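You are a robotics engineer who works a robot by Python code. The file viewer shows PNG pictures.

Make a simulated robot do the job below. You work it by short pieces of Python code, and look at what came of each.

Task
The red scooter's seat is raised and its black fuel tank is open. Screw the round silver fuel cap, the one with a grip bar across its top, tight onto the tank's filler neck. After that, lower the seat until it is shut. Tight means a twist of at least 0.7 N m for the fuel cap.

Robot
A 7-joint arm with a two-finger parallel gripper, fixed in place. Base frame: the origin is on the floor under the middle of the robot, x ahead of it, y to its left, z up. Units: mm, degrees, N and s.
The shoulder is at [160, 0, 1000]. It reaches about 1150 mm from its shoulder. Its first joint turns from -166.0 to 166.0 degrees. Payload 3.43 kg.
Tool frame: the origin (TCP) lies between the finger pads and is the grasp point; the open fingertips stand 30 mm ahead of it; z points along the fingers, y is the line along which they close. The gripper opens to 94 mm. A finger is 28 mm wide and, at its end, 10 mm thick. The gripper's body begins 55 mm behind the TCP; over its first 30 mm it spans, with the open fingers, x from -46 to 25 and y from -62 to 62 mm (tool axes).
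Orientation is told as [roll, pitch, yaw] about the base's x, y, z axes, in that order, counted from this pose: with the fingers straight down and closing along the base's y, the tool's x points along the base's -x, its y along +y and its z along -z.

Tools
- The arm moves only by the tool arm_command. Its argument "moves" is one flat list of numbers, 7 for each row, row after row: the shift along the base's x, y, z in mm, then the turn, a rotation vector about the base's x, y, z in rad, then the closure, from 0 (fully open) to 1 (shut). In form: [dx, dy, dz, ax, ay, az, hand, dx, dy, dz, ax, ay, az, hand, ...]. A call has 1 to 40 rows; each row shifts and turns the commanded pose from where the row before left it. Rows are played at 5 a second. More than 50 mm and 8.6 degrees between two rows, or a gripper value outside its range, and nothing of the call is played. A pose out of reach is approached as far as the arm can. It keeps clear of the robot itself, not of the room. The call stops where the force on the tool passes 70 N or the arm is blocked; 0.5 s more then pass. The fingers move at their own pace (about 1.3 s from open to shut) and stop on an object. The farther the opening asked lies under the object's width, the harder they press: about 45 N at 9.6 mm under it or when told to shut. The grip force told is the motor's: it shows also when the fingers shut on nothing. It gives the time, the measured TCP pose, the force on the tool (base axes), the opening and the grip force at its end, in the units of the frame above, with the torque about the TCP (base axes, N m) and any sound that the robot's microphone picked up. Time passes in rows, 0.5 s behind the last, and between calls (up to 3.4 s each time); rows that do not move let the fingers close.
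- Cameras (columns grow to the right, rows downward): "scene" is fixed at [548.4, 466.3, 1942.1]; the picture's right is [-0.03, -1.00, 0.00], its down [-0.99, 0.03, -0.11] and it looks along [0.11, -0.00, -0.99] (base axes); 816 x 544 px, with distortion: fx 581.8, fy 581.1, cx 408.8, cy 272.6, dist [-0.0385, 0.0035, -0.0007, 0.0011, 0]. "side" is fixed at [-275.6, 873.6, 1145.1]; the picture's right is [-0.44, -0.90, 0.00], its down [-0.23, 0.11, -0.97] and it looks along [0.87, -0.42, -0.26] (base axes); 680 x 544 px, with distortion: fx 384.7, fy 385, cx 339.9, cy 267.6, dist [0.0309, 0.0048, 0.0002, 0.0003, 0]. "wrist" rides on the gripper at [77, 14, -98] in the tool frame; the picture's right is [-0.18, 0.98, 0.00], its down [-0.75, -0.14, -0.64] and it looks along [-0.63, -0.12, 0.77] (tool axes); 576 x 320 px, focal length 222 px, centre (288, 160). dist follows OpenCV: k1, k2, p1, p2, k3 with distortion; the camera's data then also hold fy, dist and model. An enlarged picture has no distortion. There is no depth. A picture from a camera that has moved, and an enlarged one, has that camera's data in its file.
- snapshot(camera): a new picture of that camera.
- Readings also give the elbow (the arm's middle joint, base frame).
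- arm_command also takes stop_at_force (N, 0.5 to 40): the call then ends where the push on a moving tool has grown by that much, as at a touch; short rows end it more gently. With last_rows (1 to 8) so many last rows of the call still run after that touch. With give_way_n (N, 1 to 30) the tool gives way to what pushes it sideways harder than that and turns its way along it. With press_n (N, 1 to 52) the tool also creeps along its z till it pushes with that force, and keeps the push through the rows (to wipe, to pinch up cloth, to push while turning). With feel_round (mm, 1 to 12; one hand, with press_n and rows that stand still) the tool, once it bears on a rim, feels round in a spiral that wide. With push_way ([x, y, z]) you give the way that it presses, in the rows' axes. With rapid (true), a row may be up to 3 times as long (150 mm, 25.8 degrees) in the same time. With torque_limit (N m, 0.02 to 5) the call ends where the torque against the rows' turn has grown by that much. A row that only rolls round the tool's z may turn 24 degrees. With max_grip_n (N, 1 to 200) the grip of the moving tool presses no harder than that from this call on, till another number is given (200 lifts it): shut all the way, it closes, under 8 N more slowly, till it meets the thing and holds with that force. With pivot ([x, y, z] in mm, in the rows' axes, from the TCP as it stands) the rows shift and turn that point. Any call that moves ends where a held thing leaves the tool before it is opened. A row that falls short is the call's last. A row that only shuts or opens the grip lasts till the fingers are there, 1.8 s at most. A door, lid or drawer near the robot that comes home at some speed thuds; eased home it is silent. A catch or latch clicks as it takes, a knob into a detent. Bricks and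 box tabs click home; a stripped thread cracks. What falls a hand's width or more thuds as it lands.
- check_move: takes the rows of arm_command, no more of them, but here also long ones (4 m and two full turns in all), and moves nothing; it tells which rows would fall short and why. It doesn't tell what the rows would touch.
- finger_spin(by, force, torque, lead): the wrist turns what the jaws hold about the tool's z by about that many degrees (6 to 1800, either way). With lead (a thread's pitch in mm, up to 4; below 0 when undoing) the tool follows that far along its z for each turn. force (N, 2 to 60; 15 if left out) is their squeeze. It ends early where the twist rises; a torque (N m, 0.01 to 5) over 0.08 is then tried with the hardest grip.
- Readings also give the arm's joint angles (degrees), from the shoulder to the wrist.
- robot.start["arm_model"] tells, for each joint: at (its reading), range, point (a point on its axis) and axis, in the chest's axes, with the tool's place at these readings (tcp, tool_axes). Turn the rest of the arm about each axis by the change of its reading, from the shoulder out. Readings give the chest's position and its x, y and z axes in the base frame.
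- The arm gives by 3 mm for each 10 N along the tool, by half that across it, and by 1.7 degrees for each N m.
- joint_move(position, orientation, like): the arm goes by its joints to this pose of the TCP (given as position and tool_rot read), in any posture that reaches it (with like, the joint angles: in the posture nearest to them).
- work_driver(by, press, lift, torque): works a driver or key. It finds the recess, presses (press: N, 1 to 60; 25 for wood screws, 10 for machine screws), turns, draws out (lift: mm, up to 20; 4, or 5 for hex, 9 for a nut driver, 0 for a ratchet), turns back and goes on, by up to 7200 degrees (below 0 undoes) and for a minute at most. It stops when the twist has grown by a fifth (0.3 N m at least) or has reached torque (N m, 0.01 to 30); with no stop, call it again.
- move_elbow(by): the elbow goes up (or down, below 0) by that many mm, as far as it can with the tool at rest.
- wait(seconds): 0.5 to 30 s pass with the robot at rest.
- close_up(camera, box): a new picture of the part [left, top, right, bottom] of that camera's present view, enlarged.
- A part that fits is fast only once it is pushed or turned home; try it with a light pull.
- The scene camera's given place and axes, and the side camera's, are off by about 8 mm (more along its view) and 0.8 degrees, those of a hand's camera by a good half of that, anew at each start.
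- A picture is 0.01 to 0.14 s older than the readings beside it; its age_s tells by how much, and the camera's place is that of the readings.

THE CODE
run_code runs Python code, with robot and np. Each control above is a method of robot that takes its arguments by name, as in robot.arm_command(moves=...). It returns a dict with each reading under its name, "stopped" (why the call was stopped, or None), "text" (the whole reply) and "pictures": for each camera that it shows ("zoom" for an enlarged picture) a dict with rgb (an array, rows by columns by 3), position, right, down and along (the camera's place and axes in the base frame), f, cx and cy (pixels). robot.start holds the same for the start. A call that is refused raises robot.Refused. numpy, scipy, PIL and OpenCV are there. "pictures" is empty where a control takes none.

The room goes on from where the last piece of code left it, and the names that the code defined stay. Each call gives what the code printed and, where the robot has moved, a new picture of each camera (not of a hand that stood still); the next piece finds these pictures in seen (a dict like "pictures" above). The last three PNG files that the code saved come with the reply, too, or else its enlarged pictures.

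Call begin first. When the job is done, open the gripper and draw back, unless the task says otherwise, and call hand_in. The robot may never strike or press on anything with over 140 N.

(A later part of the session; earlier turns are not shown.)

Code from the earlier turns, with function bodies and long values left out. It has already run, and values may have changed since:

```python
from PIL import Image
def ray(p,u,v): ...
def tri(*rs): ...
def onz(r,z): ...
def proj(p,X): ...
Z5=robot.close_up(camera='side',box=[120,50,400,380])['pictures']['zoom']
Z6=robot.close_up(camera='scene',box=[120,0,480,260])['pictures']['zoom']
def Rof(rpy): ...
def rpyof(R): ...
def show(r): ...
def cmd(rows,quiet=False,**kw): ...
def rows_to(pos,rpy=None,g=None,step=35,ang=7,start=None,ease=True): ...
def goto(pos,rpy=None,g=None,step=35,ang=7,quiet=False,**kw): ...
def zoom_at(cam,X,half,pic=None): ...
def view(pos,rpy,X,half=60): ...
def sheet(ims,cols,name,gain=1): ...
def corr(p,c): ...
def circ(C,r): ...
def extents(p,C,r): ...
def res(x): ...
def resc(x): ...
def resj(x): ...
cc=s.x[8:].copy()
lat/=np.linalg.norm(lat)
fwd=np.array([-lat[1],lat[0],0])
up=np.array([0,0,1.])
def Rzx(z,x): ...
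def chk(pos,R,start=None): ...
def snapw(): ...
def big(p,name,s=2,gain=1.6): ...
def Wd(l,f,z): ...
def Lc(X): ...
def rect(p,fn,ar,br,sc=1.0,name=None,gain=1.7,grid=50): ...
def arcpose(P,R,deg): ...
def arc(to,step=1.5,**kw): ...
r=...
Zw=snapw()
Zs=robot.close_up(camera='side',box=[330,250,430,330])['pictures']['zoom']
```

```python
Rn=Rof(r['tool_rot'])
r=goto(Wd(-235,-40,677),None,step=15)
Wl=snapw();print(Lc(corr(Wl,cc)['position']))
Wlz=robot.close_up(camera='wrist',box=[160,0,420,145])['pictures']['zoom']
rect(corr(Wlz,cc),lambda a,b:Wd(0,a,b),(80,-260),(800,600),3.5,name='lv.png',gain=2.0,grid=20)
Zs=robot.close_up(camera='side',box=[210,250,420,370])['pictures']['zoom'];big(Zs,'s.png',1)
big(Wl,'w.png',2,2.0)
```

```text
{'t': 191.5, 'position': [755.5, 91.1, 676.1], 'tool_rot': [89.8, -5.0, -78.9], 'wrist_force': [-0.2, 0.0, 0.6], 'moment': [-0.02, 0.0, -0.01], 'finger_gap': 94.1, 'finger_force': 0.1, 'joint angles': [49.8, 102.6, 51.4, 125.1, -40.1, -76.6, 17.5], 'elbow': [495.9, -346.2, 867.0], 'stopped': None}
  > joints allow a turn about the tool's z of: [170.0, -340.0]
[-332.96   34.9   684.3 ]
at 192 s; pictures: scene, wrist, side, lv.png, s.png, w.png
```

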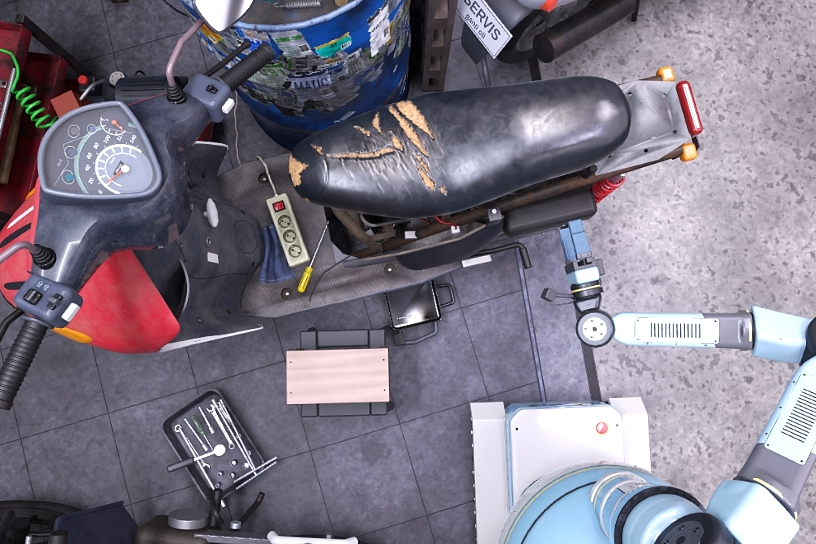

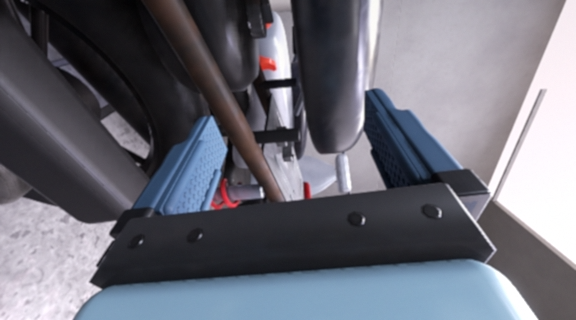

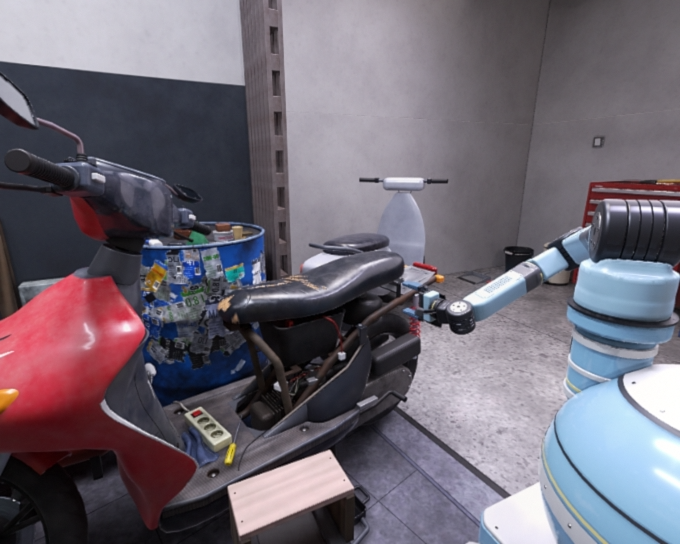

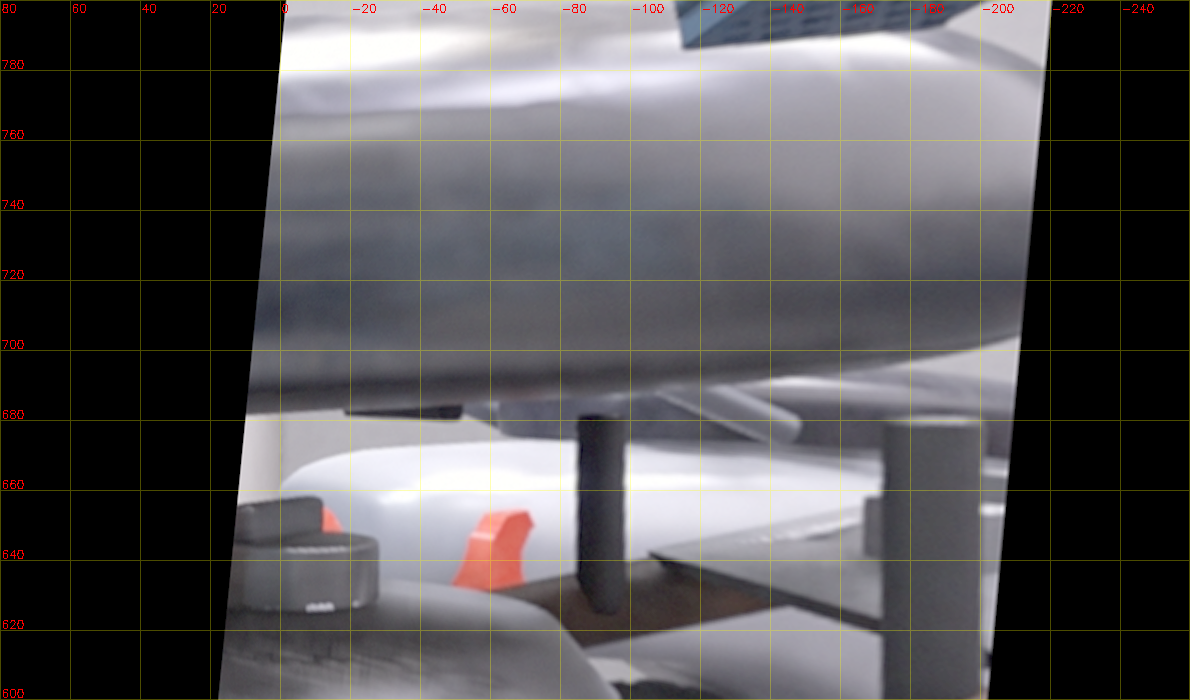

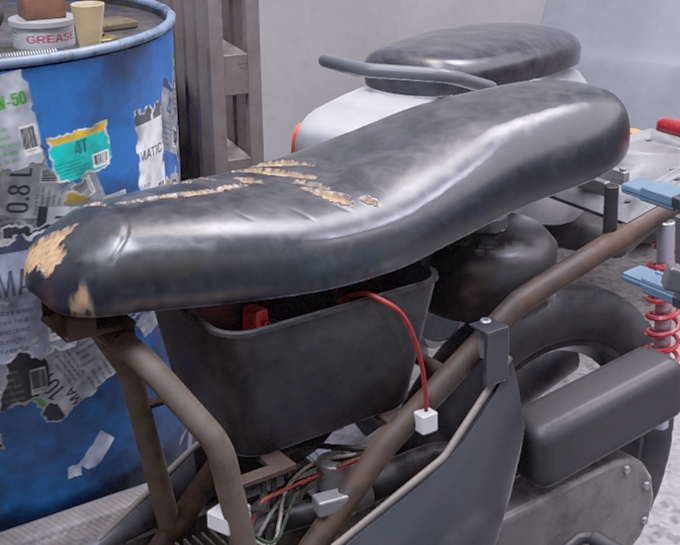

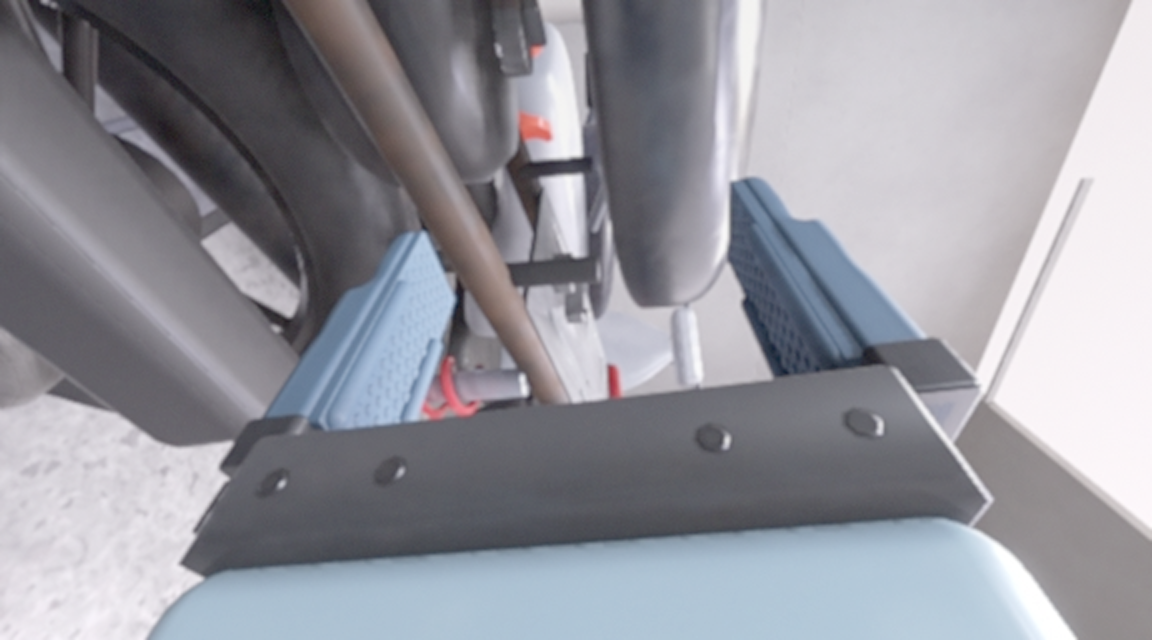

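```python
r=goto(Wd(-250,-60,900),None,step=30,quiet=True)
Rd=Rzx(-up,fwd)
print(chk(Wd(12,-110,880),Rd))
r=goto(Wd(-100,-100,930),rpyof(Rd),g=1,step=25,ang=6)
r=goto(Wd(12,-110,840),rpyof(Rd),g=1,step=20)
Zs0=robot.close_up(camera='side',box=[330,220,430,300])['pictures']['zoom']
```

```text
every row is in reach
{'t': 197.8, 'position': [896.2, 60.6, 929.7], 'tool_rot': [0.3, -0.3, -78.9], 'wrist_force': [0.4, 0.5, 0.1], 'moment': [0.02, 0.02, -0.02], 'finger_gap': 0.1, 'finger_force': 30.2, 'joint angles': [33.7, 62.8, 72.7, 85.4, 118.9, -76.8, -56.9], 'elbow': [554.7, -214.7, 1218.4], 'stopped': None}
  > joints allow a turn about the tool's z of: [250.0, -120.0]
{'t': 200.8, 'position': [1010.2, 69.7, 842.1], 'tool_rot': [0.0, -0.2, -79.0], 'wrist_force': [-0.2, -0.1, 0.7], 'moment': [0.02, 0.01, 0.01], 'finger_gap': 0.1, 'finger_force': 30.5, 'joint angles': [21.5, 74.6, 67.4, 60.9, 114.7, -78.9, -67.1], 'elbow': [627.4, -139.5, 1116.0], 'stopped': None}
  > joints allow a turn about the tool's z of: [260.0, -100.0]
at 201 s; pictures: scene, wrist, side, 239_zoom.png
```

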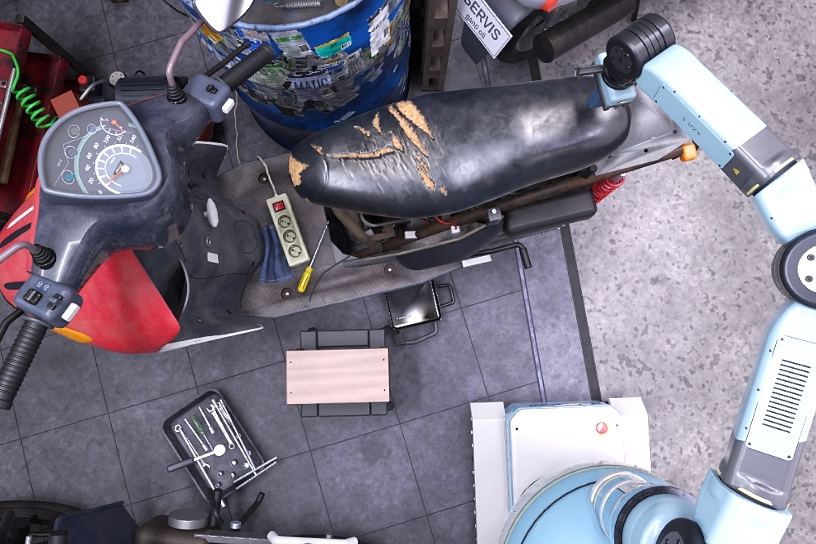

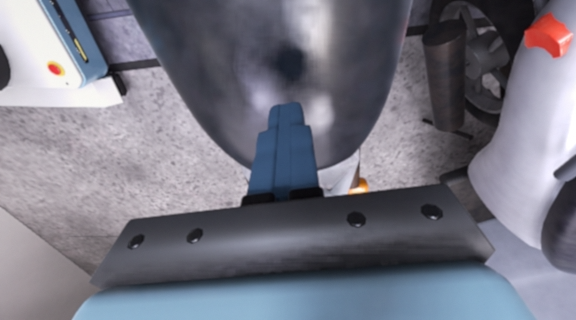

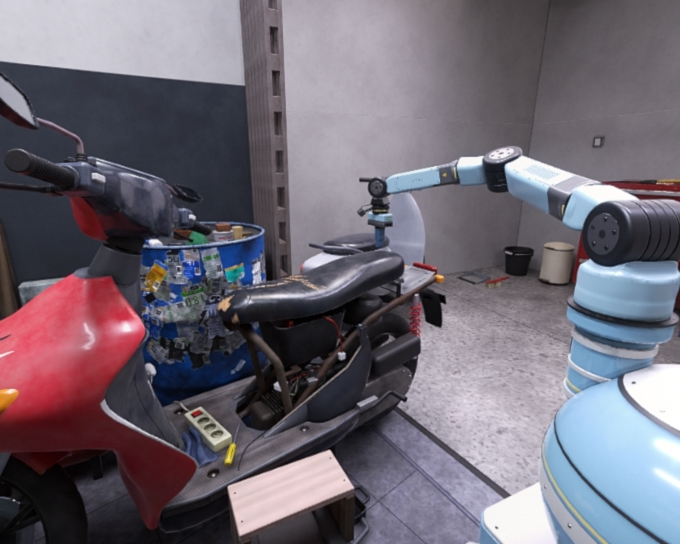

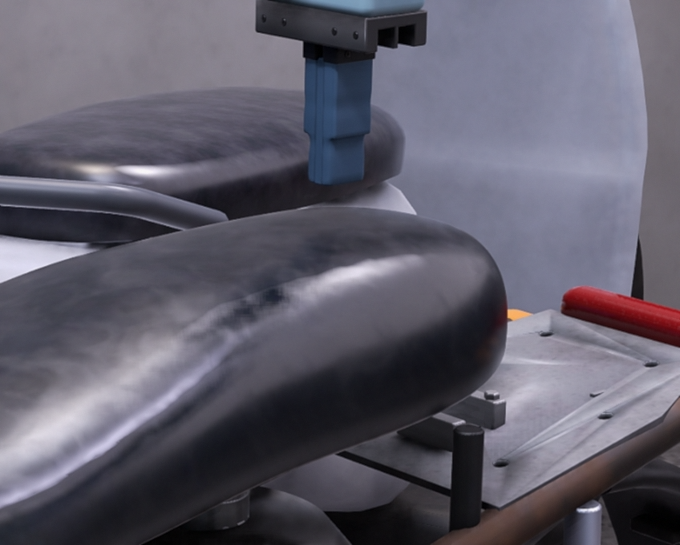

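```python
r=cmd([[0,0,-2,0,0,0,1]]*20,stop_at_force=4)
for i in range(8):
    r=cmd([[0,0,-1.5,0,0,0,1],[0,0,0,0,0,0,1],[0,0,0,0,0,0,1]],quiet=True)
    print(r['position'],r['wrist_force'],[l for l in r['text'].split('\n') if not any(l.startswith(k) for k in ('t:','position','tool_rot','wrist_force','moment','finger_','joint','elbow','chest'))])
    if r['wrist_force'][2]>24: break
Zs1=robot.close_up(camera='side',box=[330,220,430,300])['pictures']['zoom']
r=cmd([[0,0,3,0,0,0,1]]*5+[[0,0,12,0,0,0,1]]*3)
Zs2=robot.close_up(camera='side',box=[330,220,430,300])['pictures']['zoom']
```

```text
{'t': 204.0, 'position': [1011.7, 69.5, 818.5], 'tool_rot': [0.0, -0.2, -79.0], 'wrist_force': [0.1, 0.0, 1.1], 'moment': [0.01, -0.06, -0.03], 'finger_gap': 0.1, 'finger_force': 30.6, 'joint angles': [21.4, 75.8, 66.6, 61.3, 114.0, -77.4, -66.8], 'elbow': [627.5, -142.9, 1105.5], 'stopped': "stopped in row 13: the force on the tool changed by as much as was asked; the commanded pose now lies on the row's line, as far along as the tool got"}
  > joints allow a turn about the tool's z of: [260.0, -100.0]
  > stopped in row 13: the force on the tool changed by as much as was asked; the commanded pose now lies on the row's line, as far along as the tool got
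[1011.9, 69.6, 818.5] [-2.0, -0.6, 3.7] ['mean force: [-1.75, -0.11, 3.21]']
[1011.9, 69.5, 818.5] [-1.5, 2.2, 6.7] ['mean force: [-2.6, 1.68, 6.75]']
[1011.9, 69.5, 818.5] [-1.7, 1.4, 8.9] ['mean force: [-1.83, 1.57, 8.9]']
[1011.9, 69.6, 818.4] [-1.8, 1.9, 11.3] ['mean force: [-2.41, 1.78, 10.83]']
[1011.9, 69.6, 818.4] [-3.0, 1.8, 14.5] ['mean force: [-2.39, 1.56, 14.91]']
[1011.7, 69.6, 818.4] [-0.6, 2.0, 18.5] ['mean force: [0.9, 2.06, 18.24]']
[1011.7, 69.7, 818.3] [0.3, 2.1, 19.6] ['mean force: [-0.32, 1.79, 20.49]']
[1011.8, 69.7, 818.3] [-3.9, 1.7, 24.3] ['mean force: [-3.08, 1.44, 24.84]']
{'t': 211.6, 'position': [1011.0, 69.3, 857.7], 'tool_rot': [-0.1, -0.2, -79.0], 'wrist_force': [-0.1, 0.4, -0.9], 'moment': [0.02, 0.01, -0.02], 'finger_gap': 0.1, 'finger_force': 31.0, 'joint angles': [21.4, 73.6, 67.6, 60.5, 115.5, -79.8, -67.5], 'elbow': [624.3, -138.4, 1127.2], 'stopped': None}
  > joints allow a turn about the tool's z of: [260.0, -100.0]
at 212 s; pictures: scene, wrist, side, 250_zoom.png, 252_zoom.png
```

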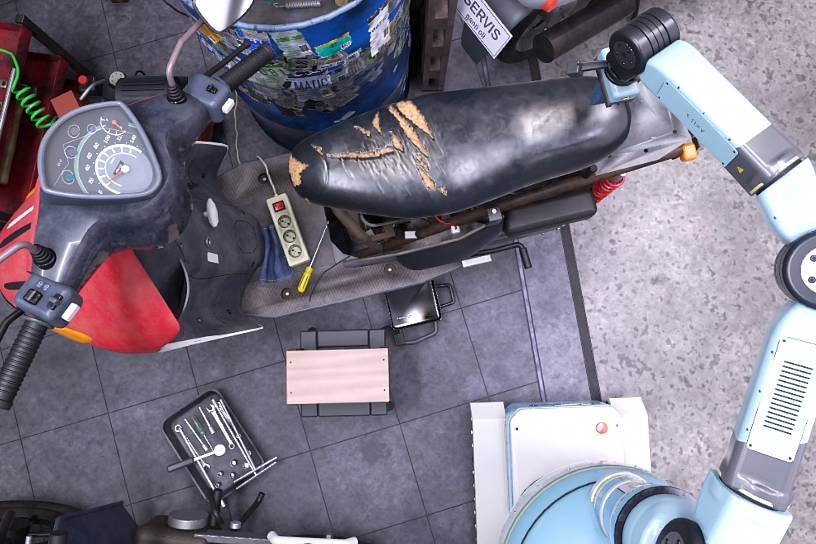

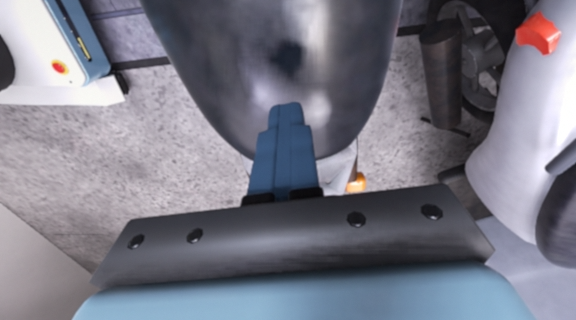

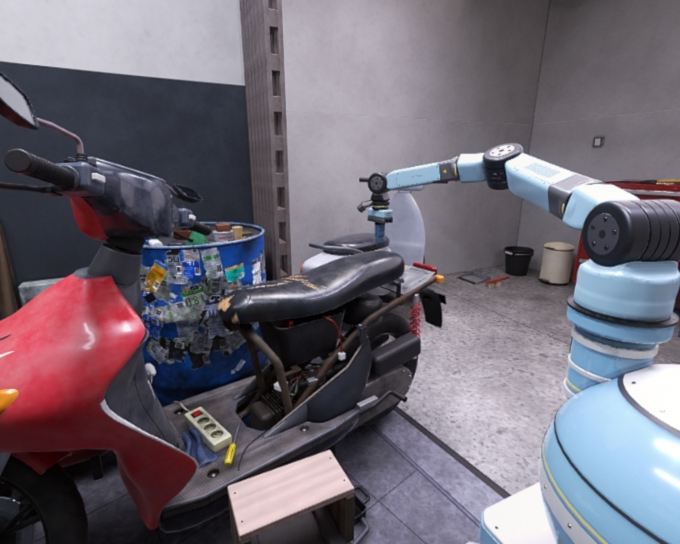

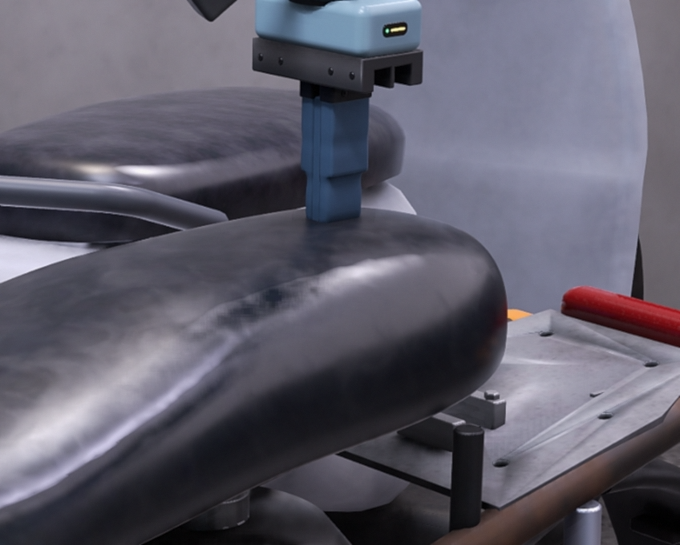

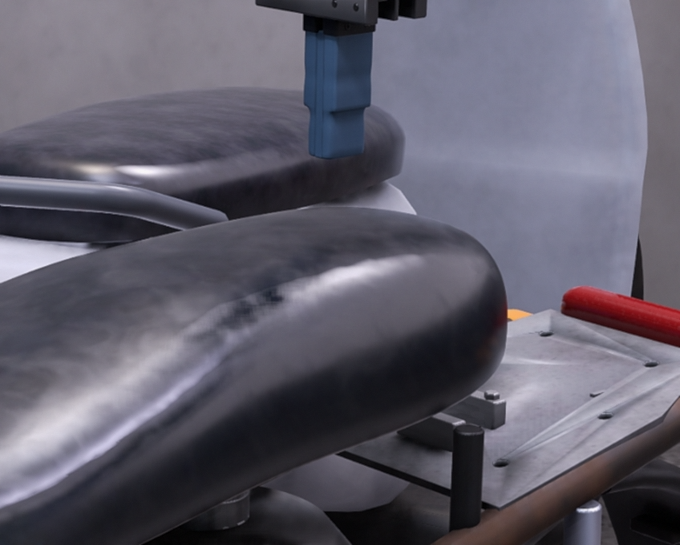

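```python
r=goto([900,60,1000],None,g=0,step=25,quiet=True)
r=goto([680,60,1100],[0,0,-40],g=0,step=25)
off=np.array([976.9,175.5,645])-np.array([964,185.3,665])
print('battery terminal',Lc(tri(ray(Z6,610,352),ray(Z5,387,447))[0]+off))
print('wire top',Lc(tri(ray(Z6,660,428),ray(Z5,440,438))[0]+off))
a=robot.start['pictures']['scene']['rgb'];b=robot.snapshot(camera='scene')['pictures']['scene']['rgb']
Image.fromarray(np.hstack([a,b])).save('cmp.png')
Zs=robot.close_up(camera='side',box=[170,230,450,454])['pictures']['zoom'];big(Zs,'s.png',1,1.3)
```

```text
{'t': 217.0, 'position': [678.9, 60.1, 1100.1], 'tool_rot': [-0.2, 0.5, -40.1], 'wrist_force': [-0.1, -0.2, -0.8], 'moment': [-0.02, 0.02, 0.02], 'finger_gap': 94.0, 'finger_force': 0.2, 'joint angles': [55.7, 51.6, 100.9, 110.7, 129.9, -85.4, -82.8], 'elbow': [411.1, -293.8, 1316.6], 'stopped': None}
  > joints allow a turn about the tool's z of: [290.0, -100.0]
battery terminal [ 34.9  294.79 590.53]
wire top [-82.46 252.72 639.32]
at 217 s; pictures: scene, wrist, side, cmp.png, s.png
```

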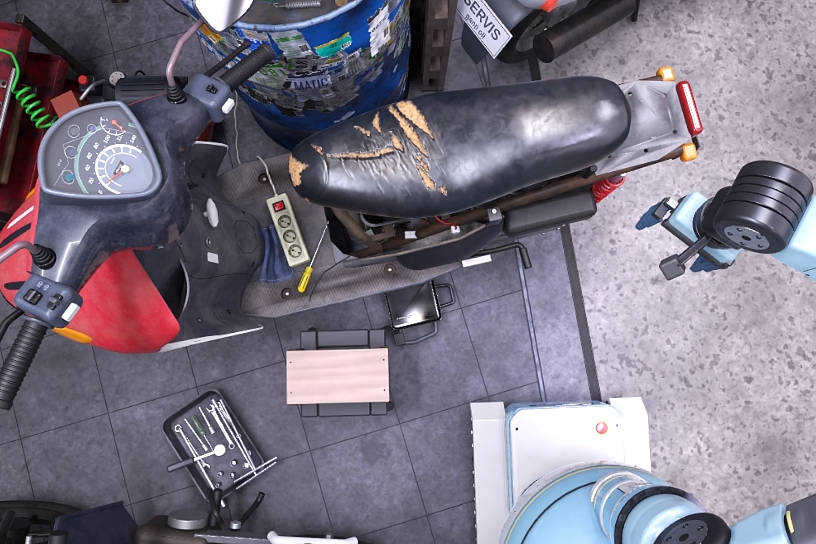

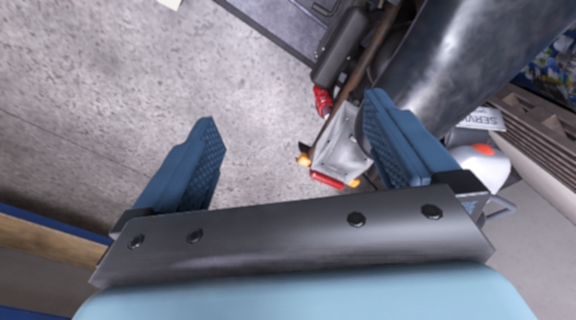

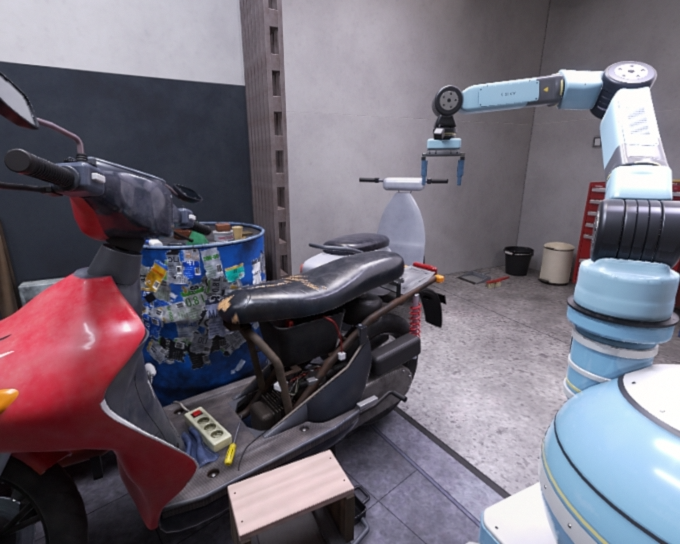

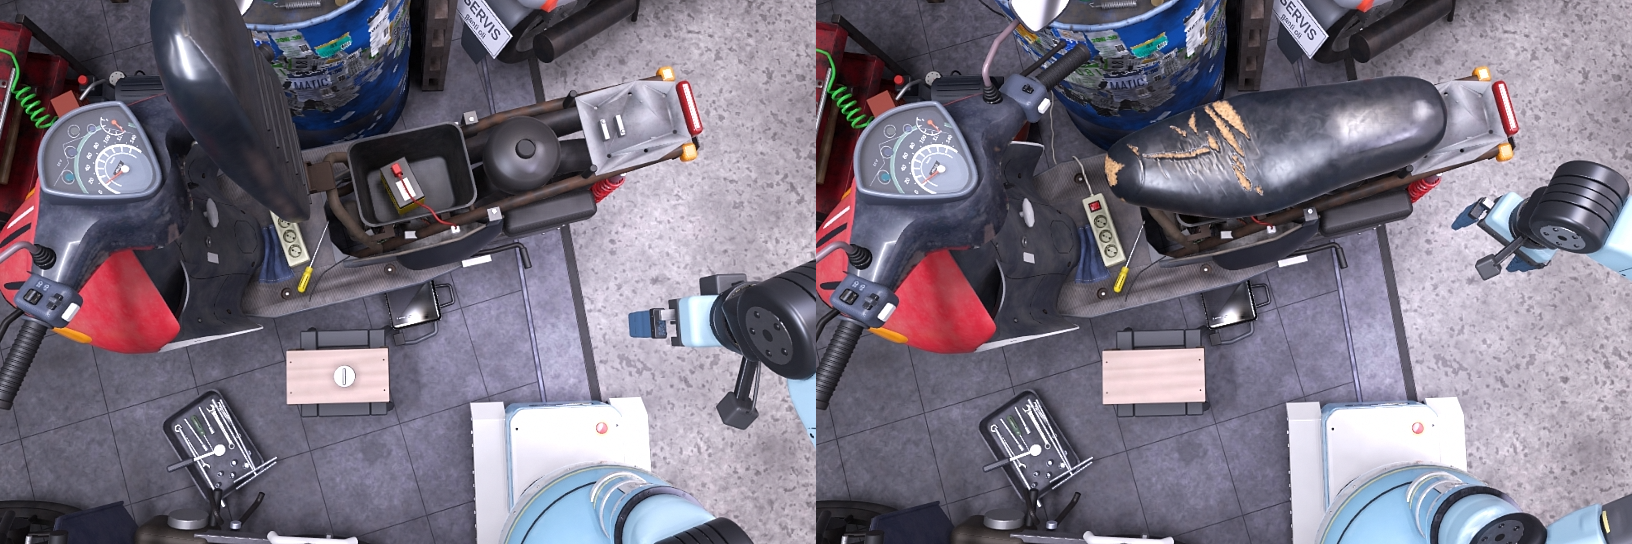

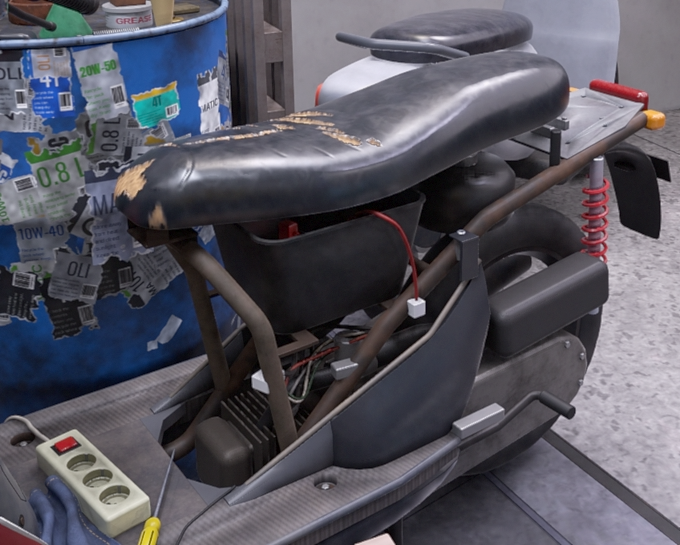

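Request:
hand_in()

```text
Handed in.
```

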